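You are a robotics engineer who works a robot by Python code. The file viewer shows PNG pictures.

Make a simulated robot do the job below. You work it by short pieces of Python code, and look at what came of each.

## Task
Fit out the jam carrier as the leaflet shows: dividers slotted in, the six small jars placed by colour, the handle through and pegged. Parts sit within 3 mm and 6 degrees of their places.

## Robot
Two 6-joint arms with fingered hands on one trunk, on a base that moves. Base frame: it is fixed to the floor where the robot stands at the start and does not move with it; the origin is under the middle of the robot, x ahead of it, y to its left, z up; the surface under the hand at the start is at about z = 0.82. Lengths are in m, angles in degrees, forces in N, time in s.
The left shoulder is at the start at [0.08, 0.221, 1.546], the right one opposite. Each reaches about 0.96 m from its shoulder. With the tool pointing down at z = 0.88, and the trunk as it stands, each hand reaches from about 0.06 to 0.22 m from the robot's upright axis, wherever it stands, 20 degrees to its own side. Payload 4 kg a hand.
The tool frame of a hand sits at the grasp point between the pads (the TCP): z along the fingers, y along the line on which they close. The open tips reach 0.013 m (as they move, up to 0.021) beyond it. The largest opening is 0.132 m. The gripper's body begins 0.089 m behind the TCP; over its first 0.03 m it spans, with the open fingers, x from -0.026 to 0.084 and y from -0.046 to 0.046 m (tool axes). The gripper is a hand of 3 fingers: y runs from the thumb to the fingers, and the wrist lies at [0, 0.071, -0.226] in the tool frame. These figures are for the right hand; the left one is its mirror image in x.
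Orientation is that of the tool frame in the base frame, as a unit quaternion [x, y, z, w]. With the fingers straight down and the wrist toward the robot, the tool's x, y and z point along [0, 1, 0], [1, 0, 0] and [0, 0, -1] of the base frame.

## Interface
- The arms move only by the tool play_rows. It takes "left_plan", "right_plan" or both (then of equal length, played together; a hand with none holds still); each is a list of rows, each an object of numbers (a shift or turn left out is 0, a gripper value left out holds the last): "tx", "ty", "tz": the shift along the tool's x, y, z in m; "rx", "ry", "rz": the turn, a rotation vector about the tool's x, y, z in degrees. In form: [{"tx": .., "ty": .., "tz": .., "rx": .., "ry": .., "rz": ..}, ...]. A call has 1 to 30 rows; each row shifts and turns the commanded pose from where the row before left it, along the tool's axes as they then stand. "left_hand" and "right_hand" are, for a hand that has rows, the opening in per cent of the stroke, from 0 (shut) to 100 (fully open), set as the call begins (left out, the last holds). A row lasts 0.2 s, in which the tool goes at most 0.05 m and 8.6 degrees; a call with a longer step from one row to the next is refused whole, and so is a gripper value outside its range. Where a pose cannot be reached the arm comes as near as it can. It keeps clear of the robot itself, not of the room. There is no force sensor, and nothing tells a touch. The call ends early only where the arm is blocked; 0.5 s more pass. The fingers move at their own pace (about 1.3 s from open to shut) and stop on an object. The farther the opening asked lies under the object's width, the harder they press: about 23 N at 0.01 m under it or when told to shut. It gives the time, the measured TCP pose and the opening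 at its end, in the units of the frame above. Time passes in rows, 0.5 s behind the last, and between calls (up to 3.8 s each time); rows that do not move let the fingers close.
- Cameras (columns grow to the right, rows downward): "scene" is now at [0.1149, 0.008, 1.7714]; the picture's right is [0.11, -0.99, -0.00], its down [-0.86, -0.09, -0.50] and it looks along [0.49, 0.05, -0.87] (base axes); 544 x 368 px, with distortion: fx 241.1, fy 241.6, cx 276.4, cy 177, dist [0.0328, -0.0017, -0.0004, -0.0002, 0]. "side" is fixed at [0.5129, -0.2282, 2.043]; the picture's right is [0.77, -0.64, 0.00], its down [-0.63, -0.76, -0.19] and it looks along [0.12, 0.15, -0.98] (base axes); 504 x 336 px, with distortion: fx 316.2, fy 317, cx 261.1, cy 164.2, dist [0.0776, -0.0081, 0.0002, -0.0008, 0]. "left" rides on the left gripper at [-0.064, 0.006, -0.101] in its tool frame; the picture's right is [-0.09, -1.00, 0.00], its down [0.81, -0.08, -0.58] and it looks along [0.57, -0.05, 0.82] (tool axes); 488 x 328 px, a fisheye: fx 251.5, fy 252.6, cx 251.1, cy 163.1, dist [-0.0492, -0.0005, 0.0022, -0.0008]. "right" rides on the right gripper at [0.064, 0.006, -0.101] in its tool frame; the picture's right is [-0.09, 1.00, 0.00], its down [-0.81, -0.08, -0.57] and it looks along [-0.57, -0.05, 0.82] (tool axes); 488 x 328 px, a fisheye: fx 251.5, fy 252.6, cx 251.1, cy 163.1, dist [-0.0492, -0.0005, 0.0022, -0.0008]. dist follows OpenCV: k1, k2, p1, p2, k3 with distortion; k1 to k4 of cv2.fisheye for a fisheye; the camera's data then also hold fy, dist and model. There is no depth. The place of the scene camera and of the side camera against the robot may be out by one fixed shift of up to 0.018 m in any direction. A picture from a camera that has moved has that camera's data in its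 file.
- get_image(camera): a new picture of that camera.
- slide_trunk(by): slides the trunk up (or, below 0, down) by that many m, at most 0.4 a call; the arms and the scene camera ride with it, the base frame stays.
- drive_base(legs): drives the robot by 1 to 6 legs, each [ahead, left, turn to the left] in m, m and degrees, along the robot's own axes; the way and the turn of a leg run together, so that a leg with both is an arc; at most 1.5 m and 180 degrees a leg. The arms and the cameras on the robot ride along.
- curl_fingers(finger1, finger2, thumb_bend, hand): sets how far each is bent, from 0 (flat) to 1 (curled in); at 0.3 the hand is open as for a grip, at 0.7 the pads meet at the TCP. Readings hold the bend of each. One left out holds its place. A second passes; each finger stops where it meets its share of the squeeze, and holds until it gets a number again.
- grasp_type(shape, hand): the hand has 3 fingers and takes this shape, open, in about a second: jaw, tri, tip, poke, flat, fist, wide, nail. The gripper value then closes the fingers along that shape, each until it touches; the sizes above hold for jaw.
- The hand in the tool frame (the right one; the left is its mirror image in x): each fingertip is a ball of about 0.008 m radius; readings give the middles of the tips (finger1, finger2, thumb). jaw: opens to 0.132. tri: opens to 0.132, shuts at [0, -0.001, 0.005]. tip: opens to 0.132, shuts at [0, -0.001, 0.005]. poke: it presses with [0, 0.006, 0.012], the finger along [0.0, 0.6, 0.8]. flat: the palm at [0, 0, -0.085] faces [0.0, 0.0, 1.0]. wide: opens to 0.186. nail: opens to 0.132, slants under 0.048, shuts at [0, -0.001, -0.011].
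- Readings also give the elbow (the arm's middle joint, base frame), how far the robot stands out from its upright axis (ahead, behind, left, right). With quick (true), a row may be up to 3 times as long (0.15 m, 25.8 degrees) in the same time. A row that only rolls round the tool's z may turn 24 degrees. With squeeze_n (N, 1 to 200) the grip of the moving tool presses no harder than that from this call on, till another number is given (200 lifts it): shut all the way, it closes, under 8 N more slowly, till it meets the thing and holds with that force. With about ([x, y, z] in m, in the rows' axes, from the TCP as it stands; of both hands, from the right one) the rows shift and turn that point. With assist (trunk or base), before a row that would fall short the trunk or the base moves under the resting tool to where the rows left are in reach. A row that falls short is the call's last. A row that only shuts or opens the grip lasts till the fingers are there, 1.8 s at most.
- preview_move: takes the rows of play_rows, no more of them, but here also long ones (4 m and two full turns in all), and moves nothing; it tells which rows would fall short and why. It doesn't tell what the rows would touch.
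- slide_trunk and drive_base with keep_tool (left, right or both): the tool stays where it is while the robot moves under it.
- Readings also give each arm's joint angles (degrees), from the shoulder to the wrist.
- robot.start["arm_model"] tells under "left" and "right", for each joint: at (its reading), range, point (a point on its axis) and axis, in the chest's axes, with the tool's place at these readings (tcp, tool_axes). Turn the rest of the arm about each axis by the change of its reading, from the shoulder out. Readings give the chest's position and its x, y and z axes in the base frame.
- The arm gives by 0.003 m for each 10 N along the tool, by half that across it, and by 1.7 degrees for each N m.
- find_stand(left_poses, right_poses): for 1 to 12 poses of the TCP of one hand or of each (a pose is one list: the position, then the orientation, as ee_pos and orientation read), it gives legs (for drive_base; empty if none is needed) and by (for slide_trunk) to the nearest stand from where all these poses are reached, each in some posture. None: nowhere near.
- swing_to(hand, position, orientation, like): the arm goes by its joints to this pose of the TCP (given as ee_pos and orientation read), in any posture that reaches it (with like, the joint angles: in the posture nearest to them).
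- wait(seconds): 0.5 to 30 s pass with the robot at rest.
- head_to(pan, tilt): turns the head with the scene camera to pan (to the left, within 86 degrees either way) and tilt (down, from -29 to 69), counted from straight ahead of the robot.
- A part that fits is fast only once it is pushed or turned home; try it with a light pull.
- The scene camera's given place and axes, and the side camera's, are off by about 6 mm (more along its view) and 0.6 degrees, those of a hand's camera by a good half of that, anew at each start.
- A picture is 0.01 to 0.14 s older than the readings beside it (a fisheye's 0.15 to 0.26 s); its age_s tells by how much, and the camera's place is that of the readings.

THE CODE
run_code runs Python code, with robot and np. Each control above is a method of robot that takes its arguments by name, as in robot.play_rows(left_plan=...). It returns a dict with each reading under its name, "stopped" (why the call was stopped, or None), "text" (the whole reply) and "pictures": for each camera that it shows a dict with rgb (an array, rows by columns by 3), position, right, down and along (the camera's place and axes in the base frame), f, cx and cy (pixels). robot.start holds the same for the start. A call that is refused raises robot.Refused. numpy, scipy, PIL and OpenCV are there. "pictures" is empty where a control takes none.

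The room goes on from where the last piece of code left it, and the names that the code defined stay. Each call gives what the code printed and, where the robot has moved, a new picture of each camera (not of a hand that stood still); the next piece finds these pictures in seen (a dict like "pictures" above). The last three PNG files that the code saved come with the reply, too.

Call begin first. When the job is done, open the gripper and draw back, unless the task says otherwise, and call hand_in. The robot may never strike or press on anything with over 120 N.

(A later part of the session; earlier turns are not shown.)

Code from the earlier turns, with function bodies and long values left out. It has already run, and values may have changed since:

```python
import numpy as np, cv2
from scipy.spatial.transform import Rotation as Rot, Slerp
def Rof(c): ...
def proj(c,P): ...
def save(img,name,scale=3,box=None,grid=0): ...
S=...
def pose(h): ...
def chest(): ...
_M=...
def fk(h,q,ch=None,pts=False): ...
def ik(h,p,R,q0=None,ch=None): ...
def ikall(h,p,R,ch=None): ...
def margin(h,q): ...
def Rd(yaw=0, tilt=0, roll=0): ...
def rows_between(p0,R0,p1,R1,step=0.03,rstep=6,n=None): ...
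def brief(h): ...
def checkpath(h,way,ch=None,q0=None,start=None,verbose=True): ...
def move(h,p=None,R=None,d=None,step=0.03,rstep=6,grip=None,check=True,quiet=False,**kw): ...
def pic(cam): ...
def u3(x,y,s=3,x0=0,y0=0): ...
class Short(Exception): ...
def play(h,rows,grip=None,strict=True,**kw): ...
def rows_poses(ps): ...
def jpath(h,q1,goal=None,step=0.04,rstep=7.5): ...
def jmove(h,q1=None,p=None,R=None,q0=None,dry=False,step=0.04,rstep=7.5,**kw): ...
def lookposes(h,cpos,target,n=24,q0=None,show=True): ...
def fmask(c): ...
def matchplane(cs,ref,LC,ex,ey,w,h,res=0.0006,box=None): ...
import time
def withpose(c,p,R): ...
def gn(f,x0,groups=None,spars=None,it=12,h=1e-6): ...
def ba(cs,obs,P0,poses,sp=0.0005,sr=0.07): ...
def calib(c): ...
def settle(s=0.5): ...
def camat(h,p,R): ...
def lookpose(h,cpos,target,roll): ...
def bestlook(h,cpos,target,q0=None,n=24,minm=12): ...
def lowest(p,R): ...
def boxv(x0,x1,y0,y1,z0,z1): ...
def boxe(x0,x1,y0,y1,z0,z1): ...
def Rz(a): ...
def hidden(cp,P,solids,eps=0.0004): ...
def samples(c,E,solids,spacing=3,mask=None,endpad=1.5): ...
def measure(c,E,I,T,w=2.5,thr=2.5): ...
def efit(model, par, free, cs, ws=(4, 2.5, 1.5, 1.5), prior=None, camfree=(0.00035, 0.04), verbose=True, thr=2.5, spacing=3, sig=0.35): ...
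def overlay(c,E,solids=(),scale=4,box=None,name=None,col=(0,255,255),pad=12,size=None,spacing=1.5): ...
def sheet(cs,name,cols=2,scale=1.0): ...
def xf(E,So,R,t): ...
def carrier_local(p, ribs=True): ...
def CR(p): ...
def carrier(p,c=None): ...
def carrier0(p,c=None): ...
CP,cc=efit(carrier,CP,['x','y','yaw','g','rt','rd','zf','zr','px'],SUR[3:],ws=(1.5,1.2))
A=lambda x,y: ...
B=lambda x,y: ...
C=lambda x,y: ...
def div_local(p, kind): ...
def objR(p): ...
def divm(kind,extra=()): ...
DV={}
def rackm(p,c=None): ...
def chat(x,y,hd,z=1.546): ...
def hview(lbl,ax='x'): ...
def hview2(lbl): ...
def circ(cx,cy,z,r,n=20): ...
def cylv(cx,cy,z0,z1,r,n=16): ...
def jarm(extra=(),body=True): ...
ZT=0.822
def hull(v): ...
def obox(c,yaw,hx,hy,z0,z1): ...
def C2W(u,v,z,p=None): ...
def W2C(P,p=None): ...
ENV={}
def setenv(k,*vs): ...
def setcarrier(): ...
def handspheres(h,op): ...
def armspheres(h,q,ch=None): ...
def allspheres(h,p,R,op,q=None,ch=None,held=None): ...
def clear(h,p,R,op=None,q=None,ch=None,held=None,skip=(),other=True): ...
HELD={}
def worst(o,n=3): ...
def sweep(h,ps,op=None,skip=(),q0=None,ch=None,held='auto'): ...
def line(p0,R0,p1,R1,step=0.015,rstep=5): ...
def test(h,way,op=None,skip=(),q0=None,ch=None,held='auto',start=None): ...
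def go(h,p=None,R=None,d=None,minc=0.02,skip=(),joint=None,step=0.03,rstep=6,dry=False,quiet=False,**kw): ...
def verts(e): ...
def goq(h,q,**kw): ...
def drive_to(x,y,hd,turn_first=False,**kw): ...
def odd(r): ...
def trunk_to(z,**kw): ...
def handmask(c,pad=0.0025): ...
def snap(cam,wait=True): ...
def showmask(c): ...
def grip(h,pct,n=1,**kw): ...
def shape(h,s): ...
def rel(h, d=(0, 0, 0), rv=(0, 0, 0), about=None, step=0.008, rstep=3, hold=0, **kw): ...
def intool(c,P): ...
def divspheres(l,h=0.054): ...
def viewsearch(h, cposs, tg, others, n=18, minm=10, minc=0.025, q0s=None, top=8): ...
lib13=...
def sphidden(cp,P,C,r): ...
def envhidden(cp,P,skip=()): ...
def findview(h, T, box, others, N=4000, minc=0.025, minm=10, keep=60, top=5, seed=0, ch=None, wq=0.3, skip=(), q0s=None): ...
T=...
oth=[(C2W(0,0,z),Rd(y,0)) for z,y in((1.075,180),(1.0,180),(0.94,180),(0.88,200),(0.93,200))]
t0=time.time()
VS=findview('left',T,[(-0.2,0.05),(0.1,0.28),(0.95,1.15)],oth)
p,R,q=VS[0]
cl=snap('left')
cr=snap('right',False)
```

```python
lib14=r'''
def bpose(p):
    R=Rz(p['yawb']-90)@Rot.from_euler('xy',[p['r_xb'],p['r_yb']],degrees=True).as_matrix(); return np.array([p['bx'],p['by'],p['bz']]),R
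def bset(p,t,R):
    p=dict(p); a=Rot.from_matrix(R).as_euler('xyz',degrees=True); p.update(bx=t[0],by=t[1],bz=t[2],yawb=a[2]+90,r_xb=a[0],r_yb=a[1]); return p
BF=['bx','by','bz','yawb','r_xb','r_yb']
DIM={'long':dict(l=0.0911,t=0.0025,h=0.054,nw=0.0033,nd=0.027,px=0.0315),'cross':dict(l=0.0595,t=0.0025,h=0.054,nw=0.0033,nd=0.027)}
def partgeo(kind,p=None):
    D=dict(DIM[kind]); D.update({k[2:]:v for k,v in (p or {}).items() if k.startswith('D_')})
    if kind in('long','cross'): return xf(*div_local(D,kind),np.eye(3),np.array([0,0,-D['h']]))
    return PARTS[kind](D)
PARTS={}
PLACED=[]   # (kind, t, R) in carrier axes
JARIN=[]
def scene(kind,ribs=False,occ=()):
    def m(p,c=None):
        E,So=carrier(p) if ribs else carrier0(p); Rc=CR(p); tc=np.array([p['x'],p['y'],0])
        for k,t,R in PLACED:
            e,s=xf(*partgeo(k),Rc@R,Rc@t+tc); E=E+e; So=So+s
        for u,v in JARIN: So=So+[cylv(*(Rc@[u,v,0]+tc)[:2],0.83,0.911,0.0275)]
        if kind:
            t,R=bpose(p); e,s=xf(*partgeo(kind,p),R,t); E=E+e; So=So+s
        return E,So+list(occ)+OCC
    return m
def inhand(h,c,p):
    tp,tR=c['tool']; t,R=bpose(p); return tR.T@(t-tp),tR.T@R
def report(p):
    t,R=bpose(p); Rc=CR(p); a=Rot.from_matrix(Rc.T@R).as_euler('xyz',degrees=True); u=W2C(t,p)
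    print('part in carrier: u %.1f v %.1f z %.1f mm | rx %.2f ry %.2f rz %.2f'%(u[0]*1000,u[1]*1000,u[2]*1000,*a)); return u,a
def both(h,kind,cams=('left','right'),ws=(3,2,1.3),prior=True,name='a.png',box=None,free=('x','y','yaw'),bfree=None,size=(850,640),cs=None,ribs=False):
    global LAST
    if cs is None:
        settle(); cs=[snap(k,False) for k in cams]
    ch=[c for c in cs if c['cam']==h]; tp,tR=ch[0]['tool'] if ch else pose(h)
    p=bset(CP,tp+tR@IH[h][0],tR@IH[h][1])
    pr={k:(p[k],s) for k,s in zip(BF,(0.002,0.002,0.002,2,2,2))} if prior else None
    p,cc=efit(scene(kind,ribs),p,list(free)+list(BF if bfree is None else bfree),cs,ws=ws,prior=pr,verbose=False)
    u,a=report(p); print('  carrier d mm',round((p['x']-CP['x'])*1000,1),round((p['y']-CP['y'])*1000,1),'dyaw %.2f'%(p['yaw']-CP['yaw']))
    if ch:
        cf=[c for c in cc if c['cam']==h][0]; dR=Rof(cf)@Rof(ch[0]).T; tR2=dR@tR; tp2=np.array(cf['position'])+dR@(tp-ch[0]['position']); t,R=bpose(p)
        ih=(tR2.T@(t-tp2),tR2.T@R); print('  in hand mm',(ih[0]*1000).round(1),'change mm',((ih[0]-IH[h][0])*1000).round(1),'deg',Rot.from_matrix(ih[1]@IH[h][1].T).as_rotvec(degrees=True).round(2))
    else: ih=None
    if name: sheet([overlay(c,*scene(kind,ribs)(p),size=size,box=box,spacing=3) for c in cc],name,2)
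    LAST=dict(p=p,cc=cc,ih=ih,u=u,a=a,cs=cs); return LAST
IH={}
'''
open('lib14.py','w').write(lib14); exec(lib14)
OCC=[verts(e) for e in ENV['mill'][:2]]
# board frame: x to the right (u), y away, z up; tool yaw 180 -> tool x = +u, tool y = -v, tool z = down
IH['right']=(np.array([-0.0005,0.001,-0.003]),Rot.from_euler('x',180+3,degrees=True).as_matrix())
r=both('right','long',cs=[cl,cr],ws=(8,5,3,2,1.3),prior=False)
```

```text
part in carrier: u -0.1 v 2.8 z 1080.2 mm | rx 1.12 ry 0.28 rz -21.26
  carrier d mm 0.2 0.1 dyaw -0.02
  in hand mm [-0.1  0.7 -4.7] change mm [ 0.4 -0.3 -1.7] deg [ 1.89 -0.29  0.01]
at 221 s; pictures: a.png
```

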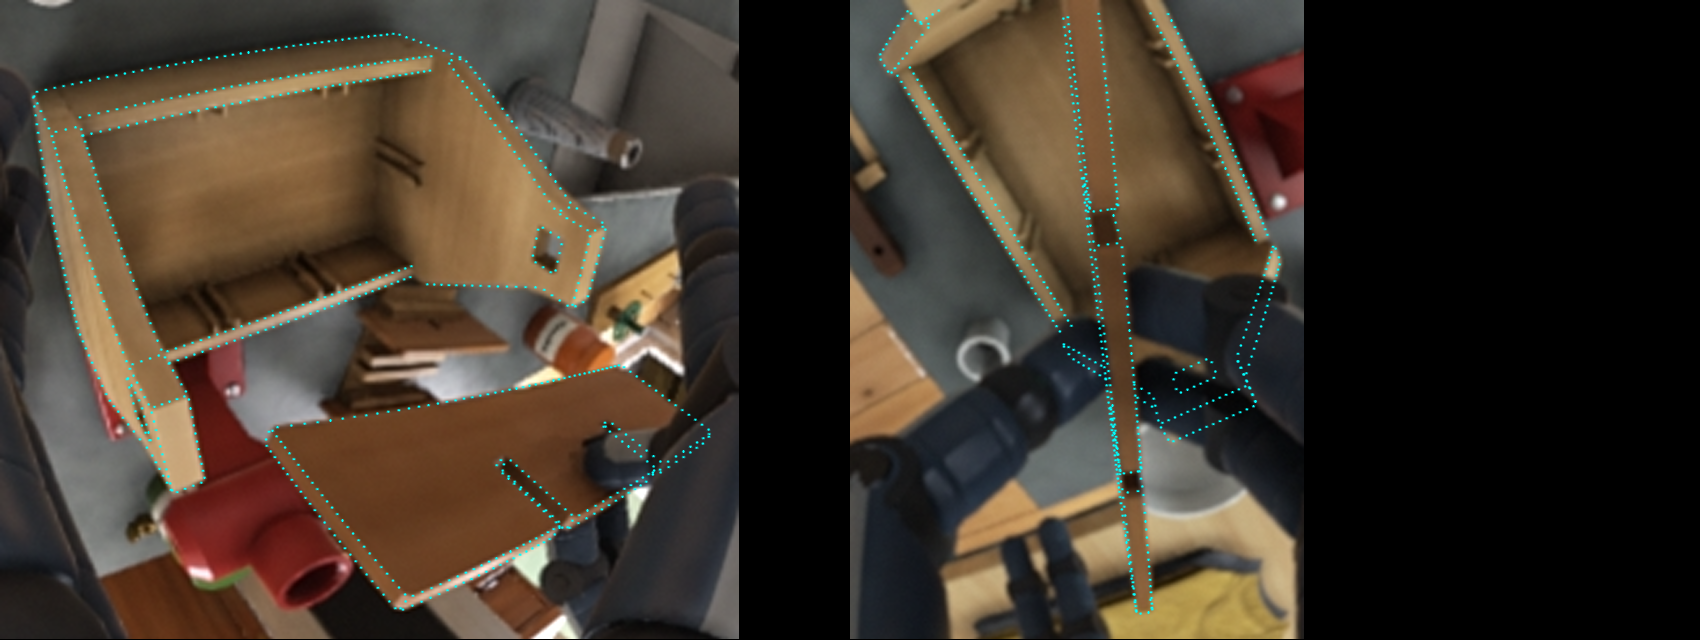

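```python
def servo(h,u=None,v=None,z=None,rx=0,ry=0,rz=0,L=None,gain=1.0,**kw):
    L=L or LAST; p=L['p']; t,R=bpose(p); cur=W2C(t,p)
    tg=np.array([cur[0] if u is None else u,cur[1] if v is None else v,cur[2] if z is None else z])
    a=L['a']; Rt=CR(p)@Rot.from_euler('xyz',[a[0] if rx is None else rx,a[1] if ry is None else ry,a[2] if rz is None else rz],degrees=True).as_matrix()
    d=CR(p)@(tg-cur)*gain; rv=Rot.from_matrix(Rt@R.T).as_rotvec(degrees=True)*gain
    print('  -> move mm (u,v,z)',((tg-cur)*1000*gain).round(1),'rot',(CR(p).T@rv).round(2))
    p0,R0=pose(h); return rel(h,d,rv,about=p0+R0@IH[h][0],**kw)
IH['right']=r['ih']
servo('right',0,0,1.0,rz=-20,step=0.015)
r=both('right','long',name=None); IH['right']=r['ih']
servo('right',0,0,0.94,rz=-18,step=0.012)
r=both('right','long')
```

```text
-> move mm (u,v,z) [  0.1  -2.8 -80.2] rot [-1.15  0.13  1.26]
part in carrier: u -0.1 v -0.8 z 1000.1 mm | rx 0.74 ry 0.35 rz -19.92
  carrier d mm 0.5 0.6 dyaw -0.02
  in hand mm [-0.3  1.  -4.5] change mm [-0.2  0.3  0.2] deg [ 0.34 -0.43  0.07]
  -> move mm (u,v,z) [  0.1   0.8 -60.1] rot [-0.82 -0.09  1.93]
part in carrier: u 0.2 v 0.0 z 940.0 mm | rx -0.61 ry 0.06 rz -18.06
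  carrier d mm -0.4 0.1 dyaw -0.02
  in hand mm [-0.1  0.9 -4.6] change mm [ 0.2 -0.  -0.1] deg [-0.54  0.08  0.03]
at 225 s; pictures: scene, right, side, a.png
```

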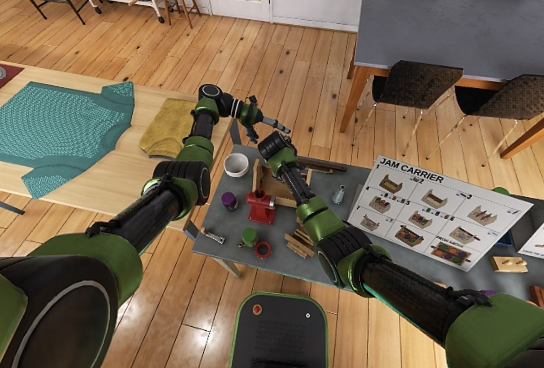

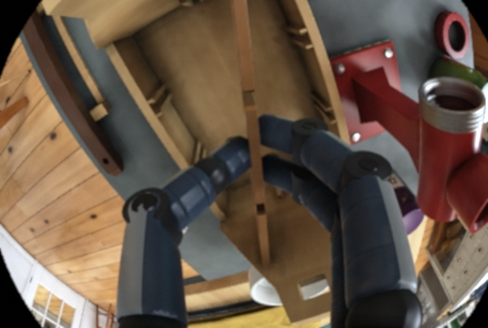

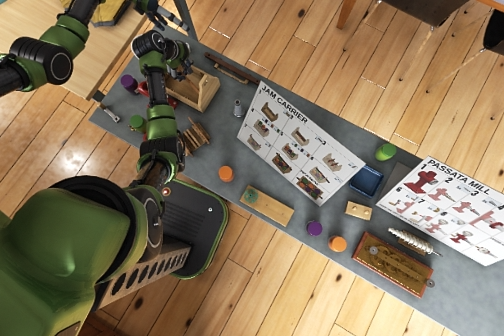

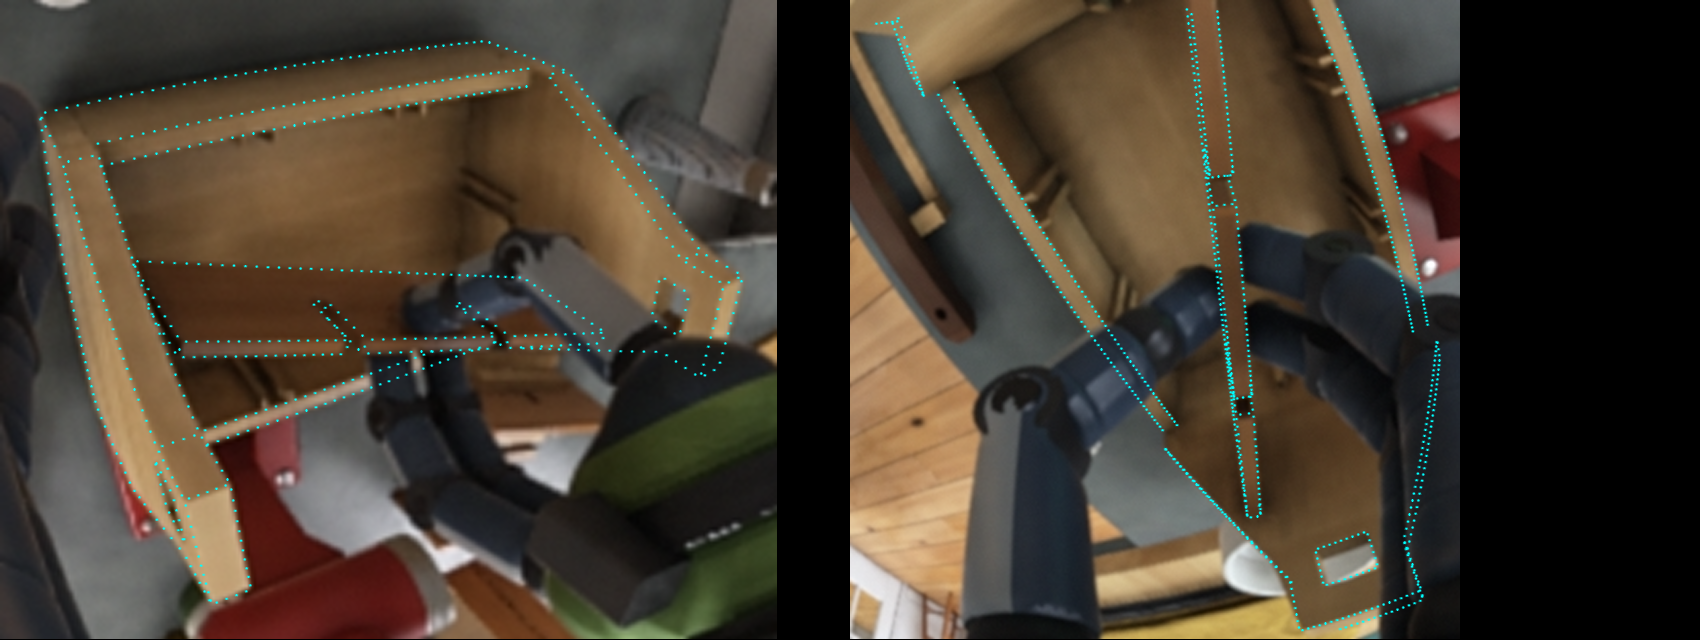

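```python
servo('right',0,0,0.936,rx=-0.3,rz=-10)
r=both('right','long',name=None)
servo('right',0,0,0.936,rx=None,rz=-5,rstep=2)
r=both('right','long',name=None)
servo('right',0,0,0.936,rx=None,rz=0,rstep=2)
r=both('right','long',ribs=True,ws=(2,1.3))
```

```text
-> move mm (u,v,z) [-0.2 -0.  -4. ] rot [ 0.28 -0.14  8.06]
part in carrier: u 0.2 v 0.1 z 936.0 mm | rx -0.37 ry -0.01 rz -9.84
  carrier d mm -0.2 0.2 dyaw -0.02
  in hand mm [-0.2  0.9 -4.5] change mm [ 0.1 -0.1  0. ] deg [-0.47  0.03  0.  ]
  -> move mm (u,v,z) [-0.2 -0.1 -0. ] rot [0.   0.01 4.84]
part in carrier: u -0.3 v 0.1 z 936.3 mm | rx -0.94 ry 0.12 rz -5.14
  carrier d mm 0.4 0.4 dyaw -0.06
  in hand mm [-0.2  0.8 -4.4] change mm [ 0.1 -0.2  0.1] deg [-0.85 -0.34  0.19]
  -> move mm (u,v,z) [ 0.3 -0.1 -0.3] rot [-0.01 -0.12  5.14]
part in carrier: u -0.2 v 0.6 z 935.8 mm | rx -0.78 ry -0.38 rz 0.04
  carrier d mm -0.2 0.3 dyaw -0.12
  in hand mm [-0.3  0.8 -4.5] change mm [-0.1 -0.2 -0.1] deg [-0.87  0.28  0.19]
at 230 s; pictures: scene, right, side, a.png
```

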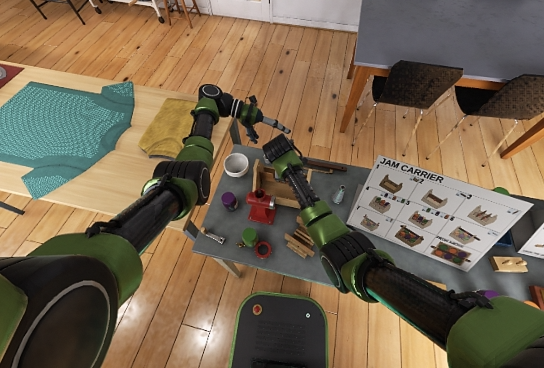

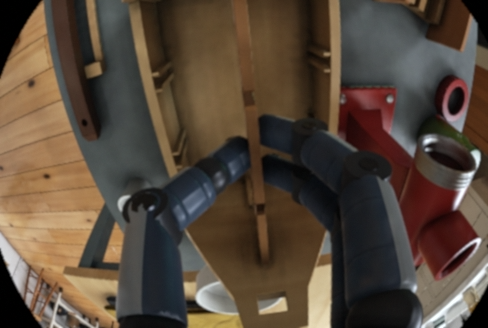

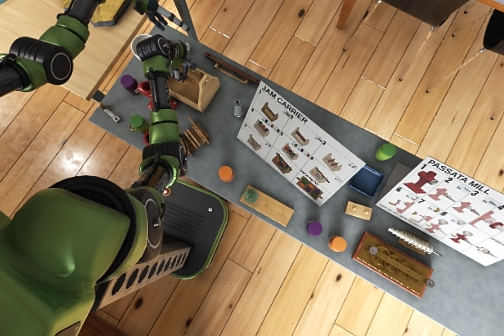

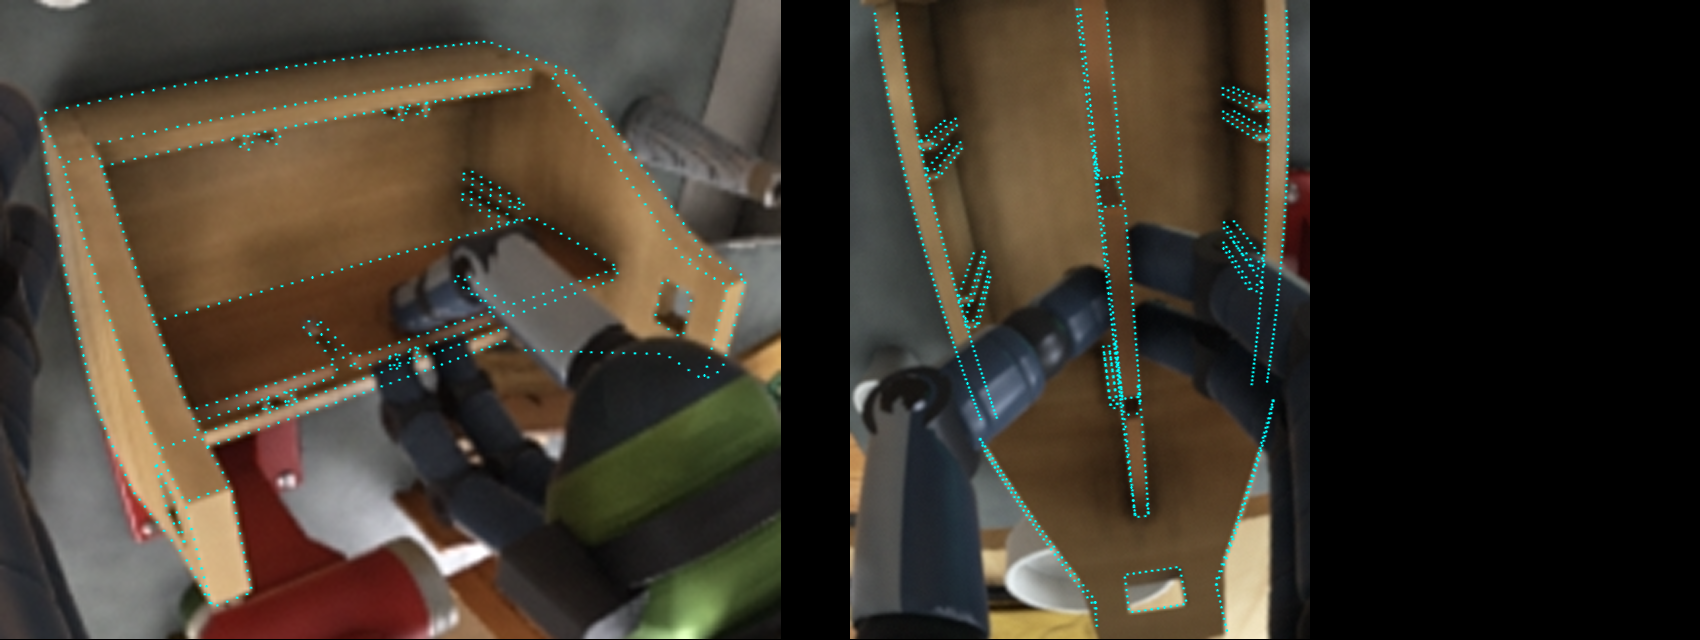

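```python
IH['right']=(np.array([-0.0002,0.0009,-0.0045]),Rot.from_matrix([IH['right'][1],r['ih'][1]]).mean().as_matrix())
servo('right',0,0.0002,0.930,rx=-0.4,ry=-0.1,rz=0,step=0.004)
r=both('right','long',ws=(2,1.3),name=None)
rel('right',[0,0,-0.005],step=0.002)
r=both('right','long',ws=(2,1.3),ribs=True)
```

```text
-> move mm (u,v,z) [ 0.2 -0.4 -5.8] rot [ 0.38  0.28 -0.04]
part in carrier: u 1.2 v -0.6 z 929.9 mm | rx -0.29 ry -0.07 rz -0.04
  carrier d mm -0.0 -0.1 dyaw -0.15
  in hand mm [-0.4  0.7 -4.6] change mm [-0.2 -0.2 -0.1] deg [-0.42 -0.12  0.09]
part in carrier: u 0.4 v -0.3 z 925.0 mm | rx -0.32 ry -0.29 rz -0.08
  carrier d mm 0.5 -0.1 dyaw -0.09
  in hand mm [-0.3  0.7 -4.7] change mm [-0.1 -0.2 -0.2] deg [-0.42  0.09  0.13]
at 233 s; pictures: scene, right, side, a.png
```

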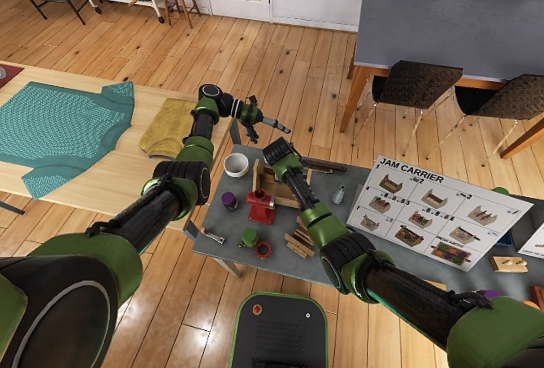

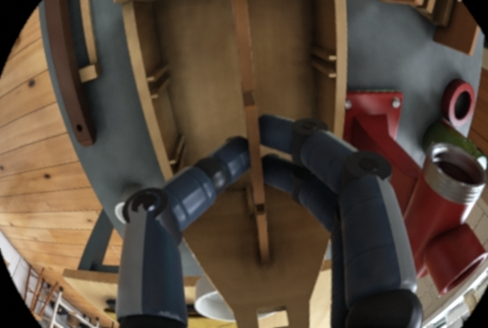

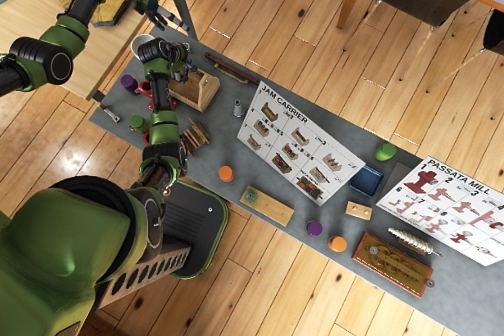

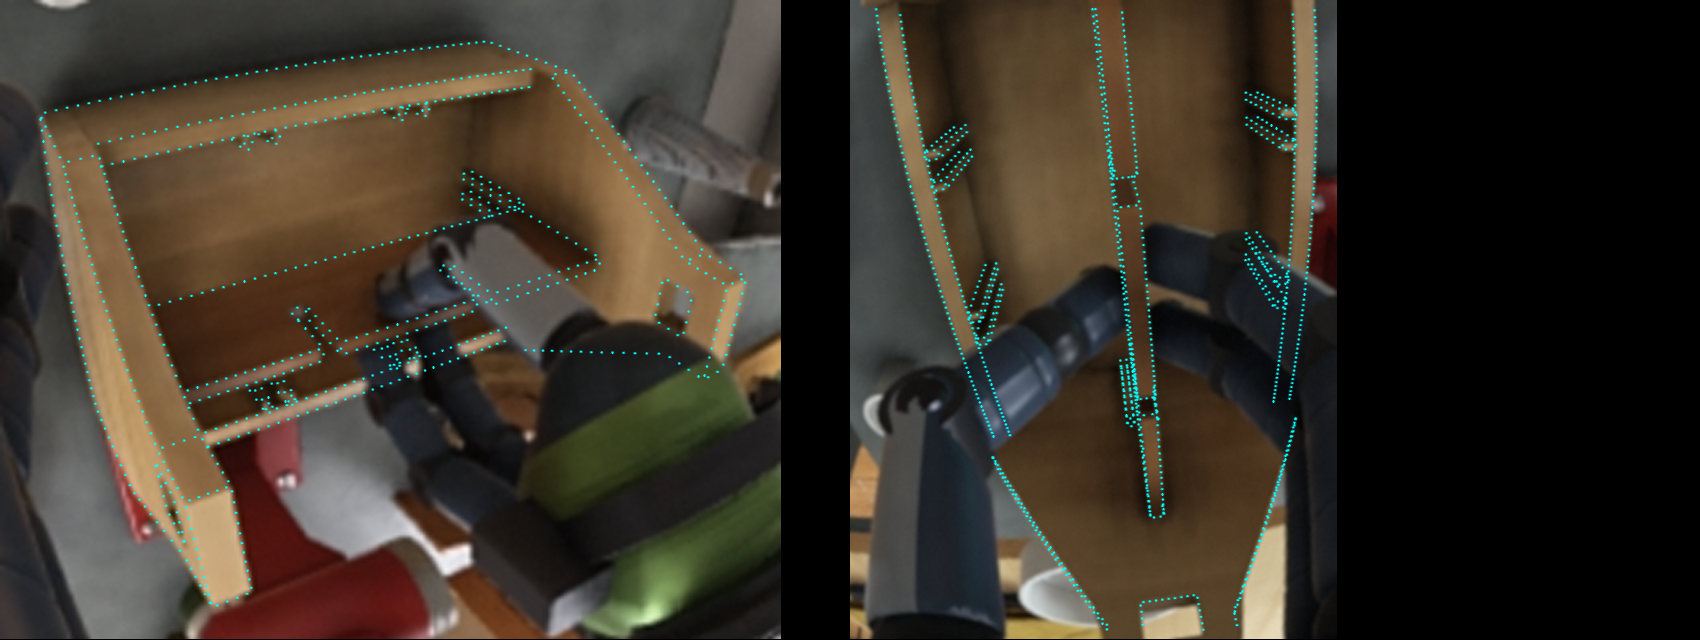

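```python
for z in (0.915,0.902,0.890):
    servo('right',0,0.0,z,rx=None,ry=0,rz=0,step=0.004)
    r=both('right','long',ws=(2,1.3),ribs=False)
    if abs(r['u'][2]-z)>0.002 or np.abs(r['ih'][0]-IH['right'][0]).max()>0.001: print('check!'); break
print(worst(clear('right',*pose('right'),q=S['right_joint angles'],held=None)))
```

```text
-> move mm (u,v,z) [ -0.4   0.3 -10. ] rot [0.   0.29 0.08]
part in carrier: u 0.0 v -0.6 z 915.4 mm | rx -0.09 ry -0.03 rz 0.01
  carrier d mm 0.5 0.1 dyaw -0.06
  in hand mm [-0.2  0.8 -4.7] change mm [-0.  -0.1 -0.2] deg [-0.05  0.33  0.03]
  -> move mm (u,v,z) [ -0.    0.6 -13.4] rot [-0.    0.03 -0.01]
part in carrier: u -0.0 v 1.1 z 902.2 mm | rx -0.64 ry 0.33 rz -0.16
  carrier d mm 0.1 -0.1 dyaw -0.01
  in hand mm [-0.   0.7 -4.8] change mm [ 0.2 -0.2 -0.3] deg [-0.55 -0.08  0.06]
  -> move mm (u,v,z) [  0.   -1.1 -12.2] rot [-0.   -0.33  0.16]
part in carrier: u 0.6 v 0.1 z 889.5 mm | rx -0.54 ry -0.16 rz -0.01
  carrier d mm 0.3 -0.0 dyaw -0.03
  in hand mm [ 0.2  0.7 -5.4] change mm [ 0.4 -0.2 -0.9] deg [-0.46  0.38  0.06]
carrier:cam 7 mill:arm 28 table:ttip 49
at 237 s; pictures: scene, right, side, a.png
```

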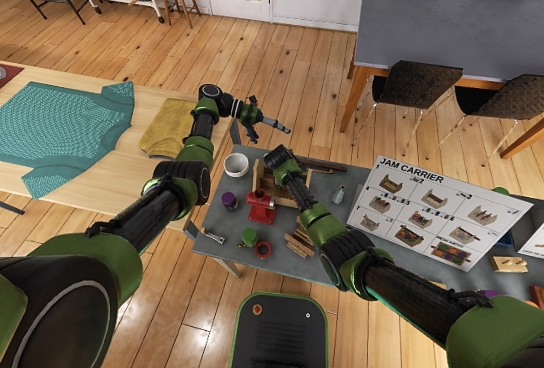

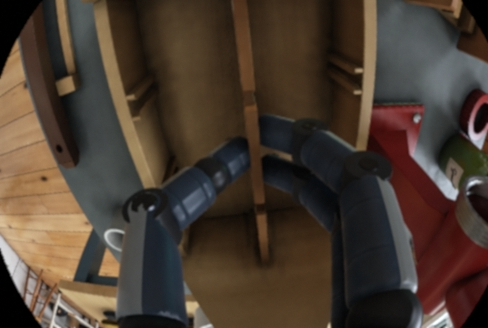

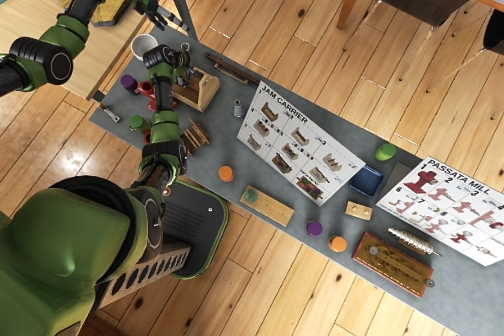

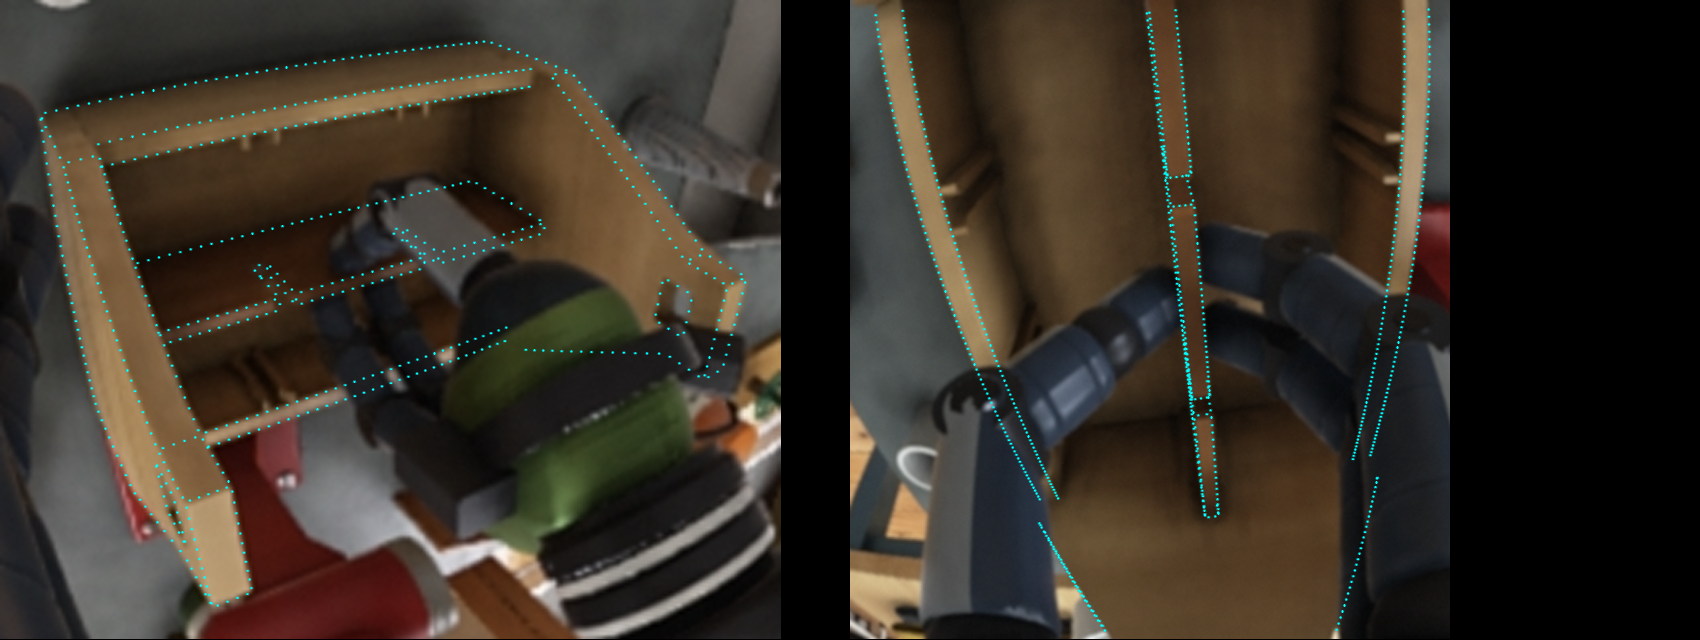

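```python
for k in range(4):
    rel('right',[0,0,-0.0025],step=0.002)
    r=both('right','long',ws=(2,1.3),ribs=False); print('   tool z',r['cs'][1]['tool'][0][2], S['right_opening'])
    if r['ih'][0][2]<-0.0062: break
```

```text
part in carrier: u -0.0 v -0.2 z 887.5 mm | rx -0.27 ry -0.05 rz -0.01
  carrier d mm -0.1 -0.1 dyaw -0.04
  in hand mm [-0.   0.7 -4.8] change mm [ 0.2 -0.2 -0.3] deg [-0.22  0.31  0.04]
   tool z 0.8828603099470531 0.0023
part in carrier: u -0.2 v -0.5 z 886.6 mm | rx 0.08 ry 0.15 rz -0.03
  carrier d mm 0.4 0.1 dyaw 0.00
  in hand mm [ 0.   0.7 -4.9] change mm [ 0.2 -0.2 -0.4] deg [0.11 0.19 0.07]
   tool z 0.8811361231688444 0.0026
part in carrier: u 0.2 v 0.5 z 887.1 mm | rx -0.94 ry -0.25 rz 0.06
  carrier d mm 0.2 -0.3 dyaw -0.02
  in hand mm [ 0.2  0.5 -6. ] change mm [ 0.4 -0.4 -1.5] deg [-0.88  0.57  0.02]
   tool z 0.8808138432685304 0.0032
part in carrier: u 0.6 v 0.6 z 887.1 mm | rx -1.01 ry -0.24 rz -0.03
  carrier d mm 0.1 0.2 dyaw -0.01
  in hand mm [ 0.3  0.6 -6.3] change mm [ 0.5 -0.3 -1.8] deg [-1.13  0.37  0.46]
   tool z 0.8809511626117119 0.0031
at 243 s; pictures: scene, right, side, a.png
```

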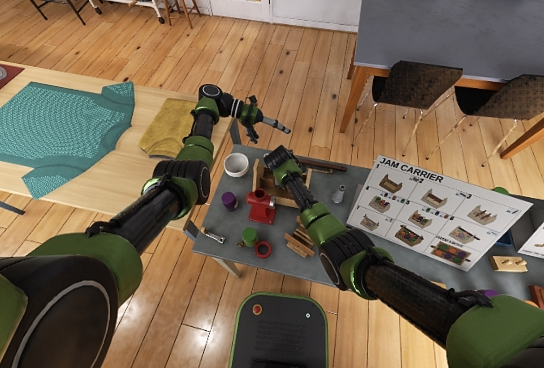

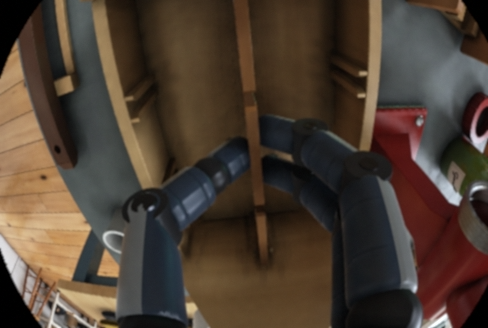

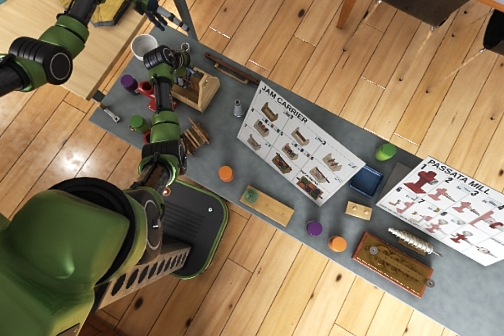

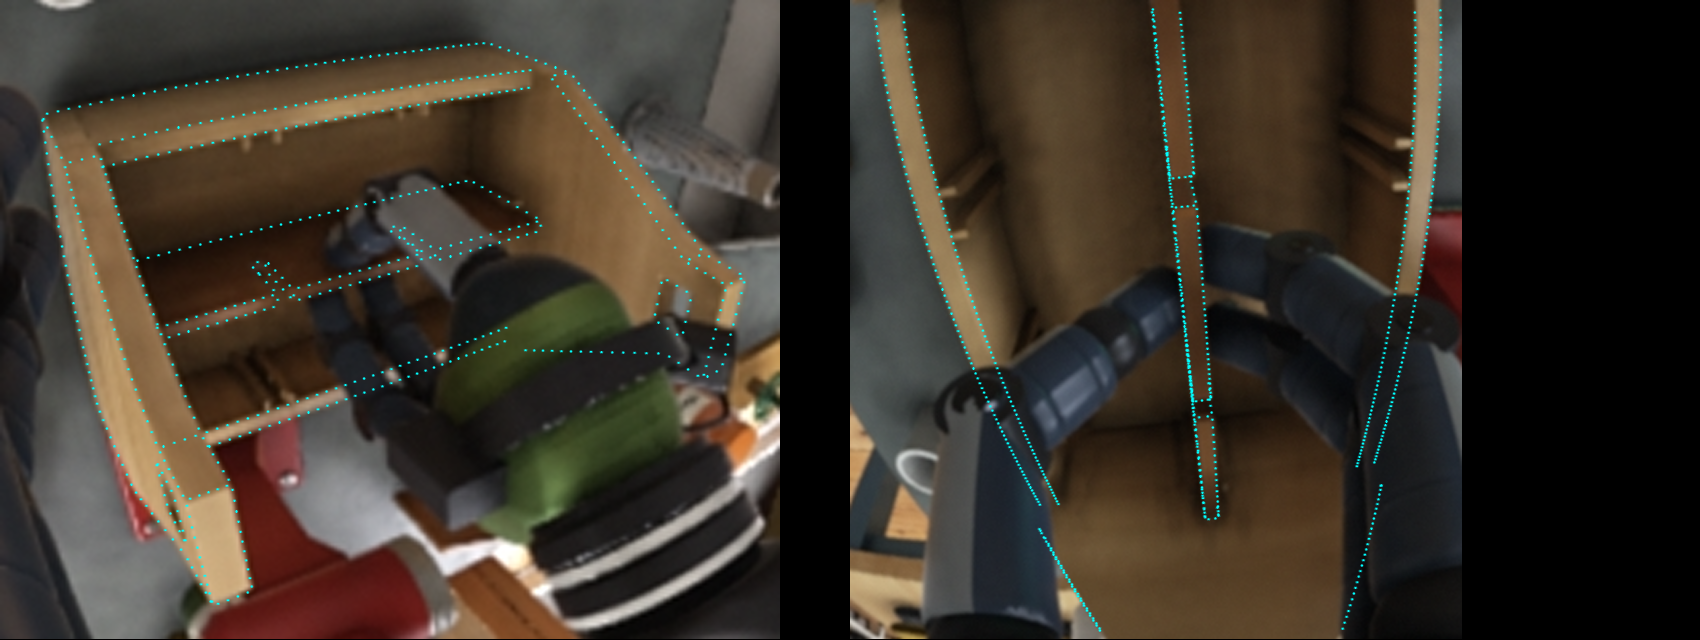

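```python
ref=r
rel('right',[0,0,0.0055],step=0.002)
r=both('right','long',ws=(2,1.3),name=None); print('   tool z',r['cs'][1]['tool'][0][2], S['right_opening'])
rel('right',[0,0,0.003],step=0.0015)
r=both('right','long',ws=(2,1.3),name=None); print('   tool z',r['cs'][1]['tool'][0][2], S['right_opening'])
a,b=ref['cs'][0]['rgb'].astype(int),r['cs'][0]['rgb'].astype(int)
sheet([save(r['cs'][0],None,3,(110,80,360,280)),save(np.clip(128+3*(a-b),0,255).astype(np.uint8),None,3,(110,80,360,280))],'a.png')
```

```text
part in carrier: u 0.4 v -0.6 z 886.3 mm | rx 0.08 ry 0.20 rz -0.02
  carrier d mm -0.3 0.6 dyaw -0.02
  in hand mm [-0.3  0.6 -4.9] change mm [-0.1 -0.3 -0.4] deg [ 0.04 -0.07  0.42]
   tool z 0.8813729199212089 0.0031
part in carrier: u -0.2 v -0.4 z 888.3 mm | rx 0.03 ry -0.19 rz -0.00
  carrier d mm -0.1 0.4 dyaw 0.05
  in hand mm [-0.1  0.6 -4.8] change mm [ 0.1 -0.3 -0.3] deg [-0.03  0.34  0.44]
   tool z 0.8835072300728279 0.0028
at 245 s; pictures: scene, side, a.png
```

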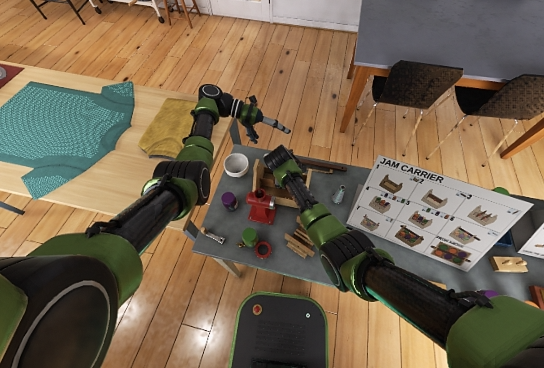

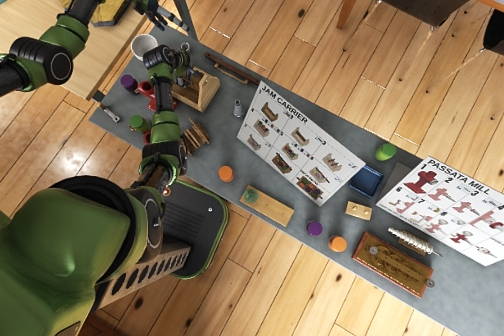

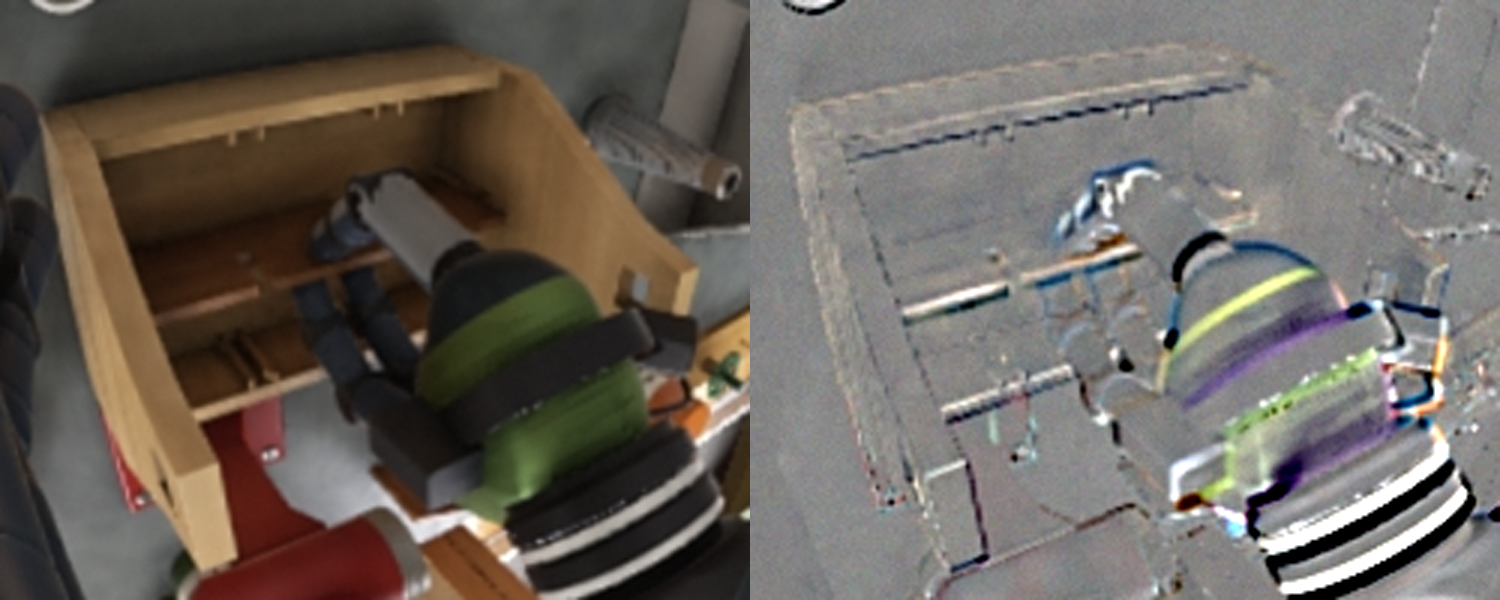

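```python
rel('right',[0,0,-0.0035],step=0.002)
grip('right',12,3); HELD.pop('right')
rel('right',[0,0,0.03],step=0.008); 
go('right',d=[0,0,0.08],minc=0.005)
grip('right',60)
settle(); cs=[snap('left',False),snap('right',False)]
p=bset(CP,C2W(0,0,0.8865),CR(CP))
p,cc=efit(scene('long'),p,['x','y','yaw']+BF,cs,ws=(2.5,1.5,1.2)); report(p)
sheet([overlay(c,*scene('long')(p),size=(850,640),spacing=3) for c in cc],'a.png',2)
```

```text
right t 250 [0.6379 0.3896 0.9911] err [ 0.7 -1.7  0.3] 0.2 deg q [ -31.   24.    0.   79.  -22.  -75. -142.] m 30 err 0 | carrier:cam 21 other:palm/thumb 30 mill:arm 38
n 1066 med px 0.16 x=0.6376(0.0003) y=0.3908(0.0003) yaw=20.72(0.05) bx=0.6372(0.0003) by=0.3907(0.0004) bz=0.8867(0.0003) yawb=20.61(0.10) r_xb=-0.51(0.18) r_yb=0.24(0.31)
part in carrier: u -0.0 v -0.4 z 886.7 mm | rx -0.51 ry 0.24 rz -0.11
at 252 s; pictures: scene, right, side, a.png
```

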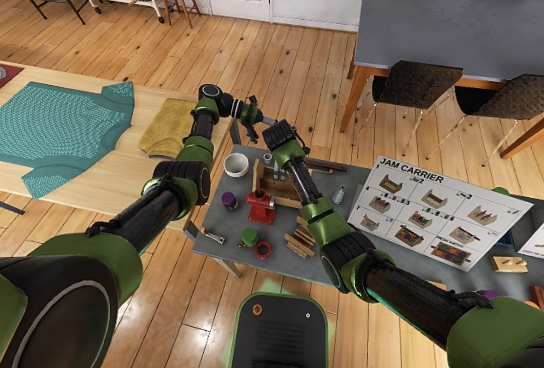

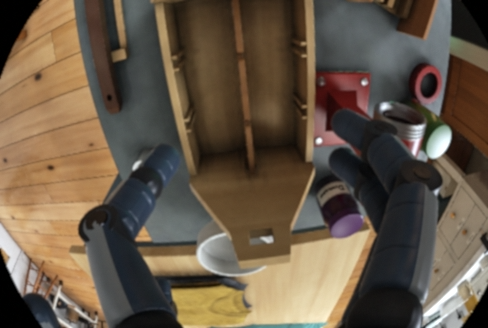

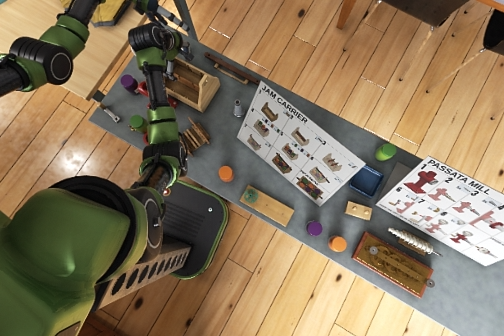

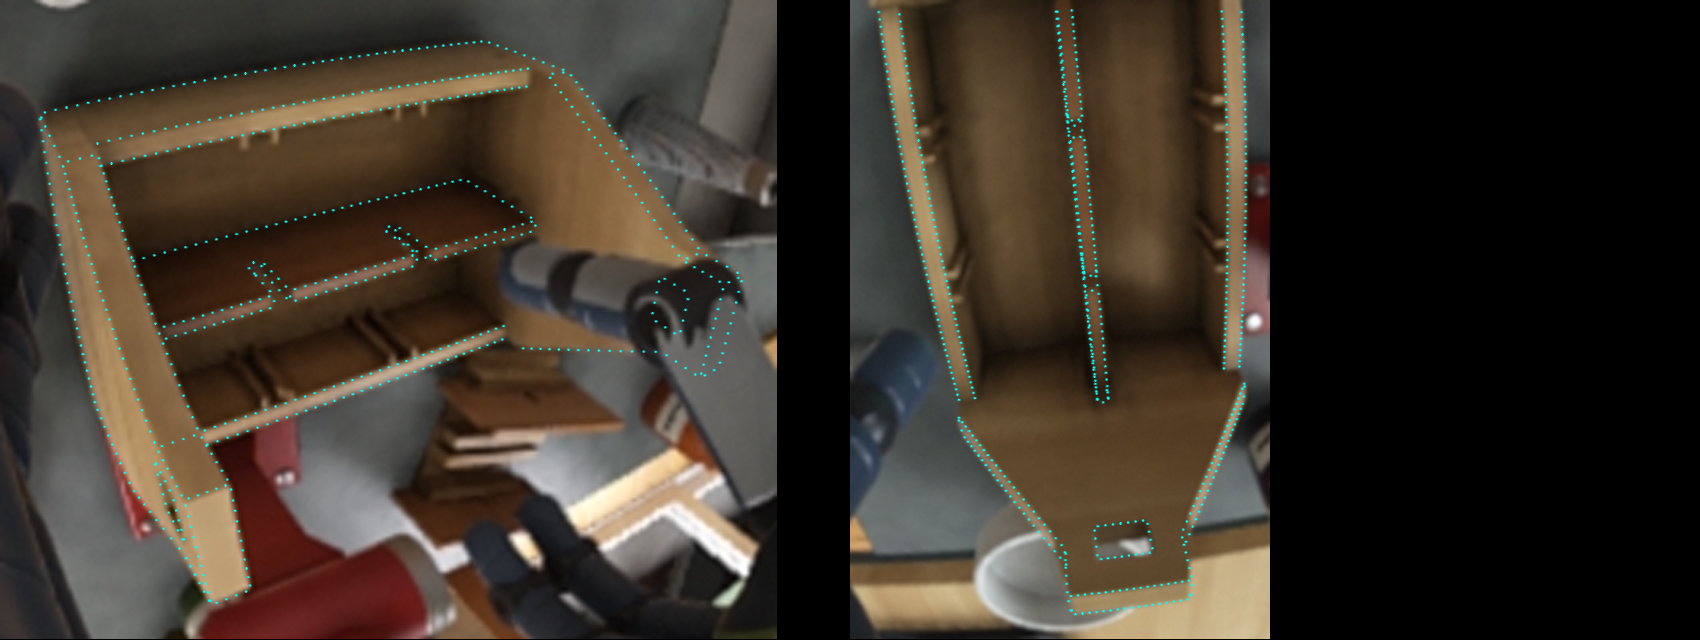

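```python
ZD=0.8866
PLACED.append(('long',np.array([0,0,ZD]),np.eye(3)))
def setcarrier():
    vs=carrier0(CP)[1]+[obox([CP['x'],CP['y']],CP['yaw'],0.1,0.068,ZT,0.832)]
    setenv('carrier',*vs); Rc=CR(CP); tc=np.array([CP['x'],CP['y'],0])
    for i,(k,t,R) in enumerate(PLACED): setenv('in%d'%i,np.vstack(xf(*partgeo(k),Rc@R,Rc@t+tc)[1]))
    for i,(u,v) in enumerate(JARIN): setenv('jin%d'%i,cylv(*C2W(u,v,0)[:2],0.89,0.912,0.025),cylv(*C2W(u,v,0)[:2],0.83,0.897,0.027))
setcarrier()
go('left',d=C2W(-0.1,0.0,0.05)-C2W(0,0,0))
go('right',d=[0,0,0.07],minc=0.01)
d=DV['far']; Rg=Rd(180+d['yaw'],4.5); MID=np.array([0,0.0005,0.0045]); OFF=0.027
pg=np.array([d['x'],d['y'],d['z']-0.0075])-Rg@MID+Rg[:,0]*OFF
q=test('right',[(pg+[0,0,0.16],Rg),(pg,Rg),(pg+[0,0,0.16],Rg)],op=0.016,skip=('d_far',))
Rp=Rd(CP['yaw']-90,4.5); pp=C2W(0.0315,OFF,ZD-0.0075)-Rp@MID
print(ikall('right',pp,Rp))
for op in(0.003,0.012): test('right',[(pp+[0,0,0.07],Rp),(pp,Rp)],op=op,q0=[-30,20,0,70,30,-70,120],start=(pp+[0,0,0.18],Rp))
```

```text
left t 253 [0.673  0.5849 1.0902] err [0.8 2.  2.4] 0.1 deg q [  15.   49.    0.   38.   73. -107.   74.] m 8 err 0 | other:thumb/palm 33 carrier:finger 56 bowl:ftip 73
right t 254 [0.6367 0.3904 1.0616] err [-1.   0.9  0.8] 0.2 deg q [ -31.   26.    0.   88.  -21.  -85. -146.] m 26 err 0 | mill:finger 26 carrier:finger 69 other:box/ttip 75
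   [0.551 0.182 1.037] q [ -28.   -6.    0.  125.  -29.  -97. -133.] m 18  carrier:ttip 46 mill:ftip 61 other:box/ttip 86
   [0.551 0.182 0.877] q [ -28.  -10.    0.  102.  -30.  -73. -119.] m 18  rack:ttip 16 d_near:finger 30 table:ttip 42
   [0.551 0.182 1.037] q [ -28.   -6.    0.  125.  -29.  -97. -133.] m 18  rack:ttip 16 d_near:finger 30 table:ttip 42
[array([-19.0329,  29.0103,   0.    ,  52.9155,  34.1735, -68.4098, 107.1115]), array([ -19.0336,   28.999 ,    0.    ,   52.9516, -145.8248,   68.4397,  -72.8744])]
   [0.674 0.372 0.954] q [-19.  27.   0.  68.  32. -79. 114.] m 21  carrier:finger 13 in0:ttip 54 mill:box 78
   [0.674 0.372 0.884] q [-19.  29.   0.  53.  34. -68. 107.] m 36  in0:finger 4 carrier:finger 12 table:ttip 49
   [0.674 0.372 0.954] q [-19.  27.   0.  68.  32. -79. 114.] m 21  carrier:finger 9 in0:ttip 54 mill:box 78
   [0.674 0.372 0.884] q [-19.  29.   0.  53.  34. -68. 107.] m 36  in0:finger 4 carrier:finger 9 table:ttip 48
at 254 s; pictures: scene, right, left, side
```

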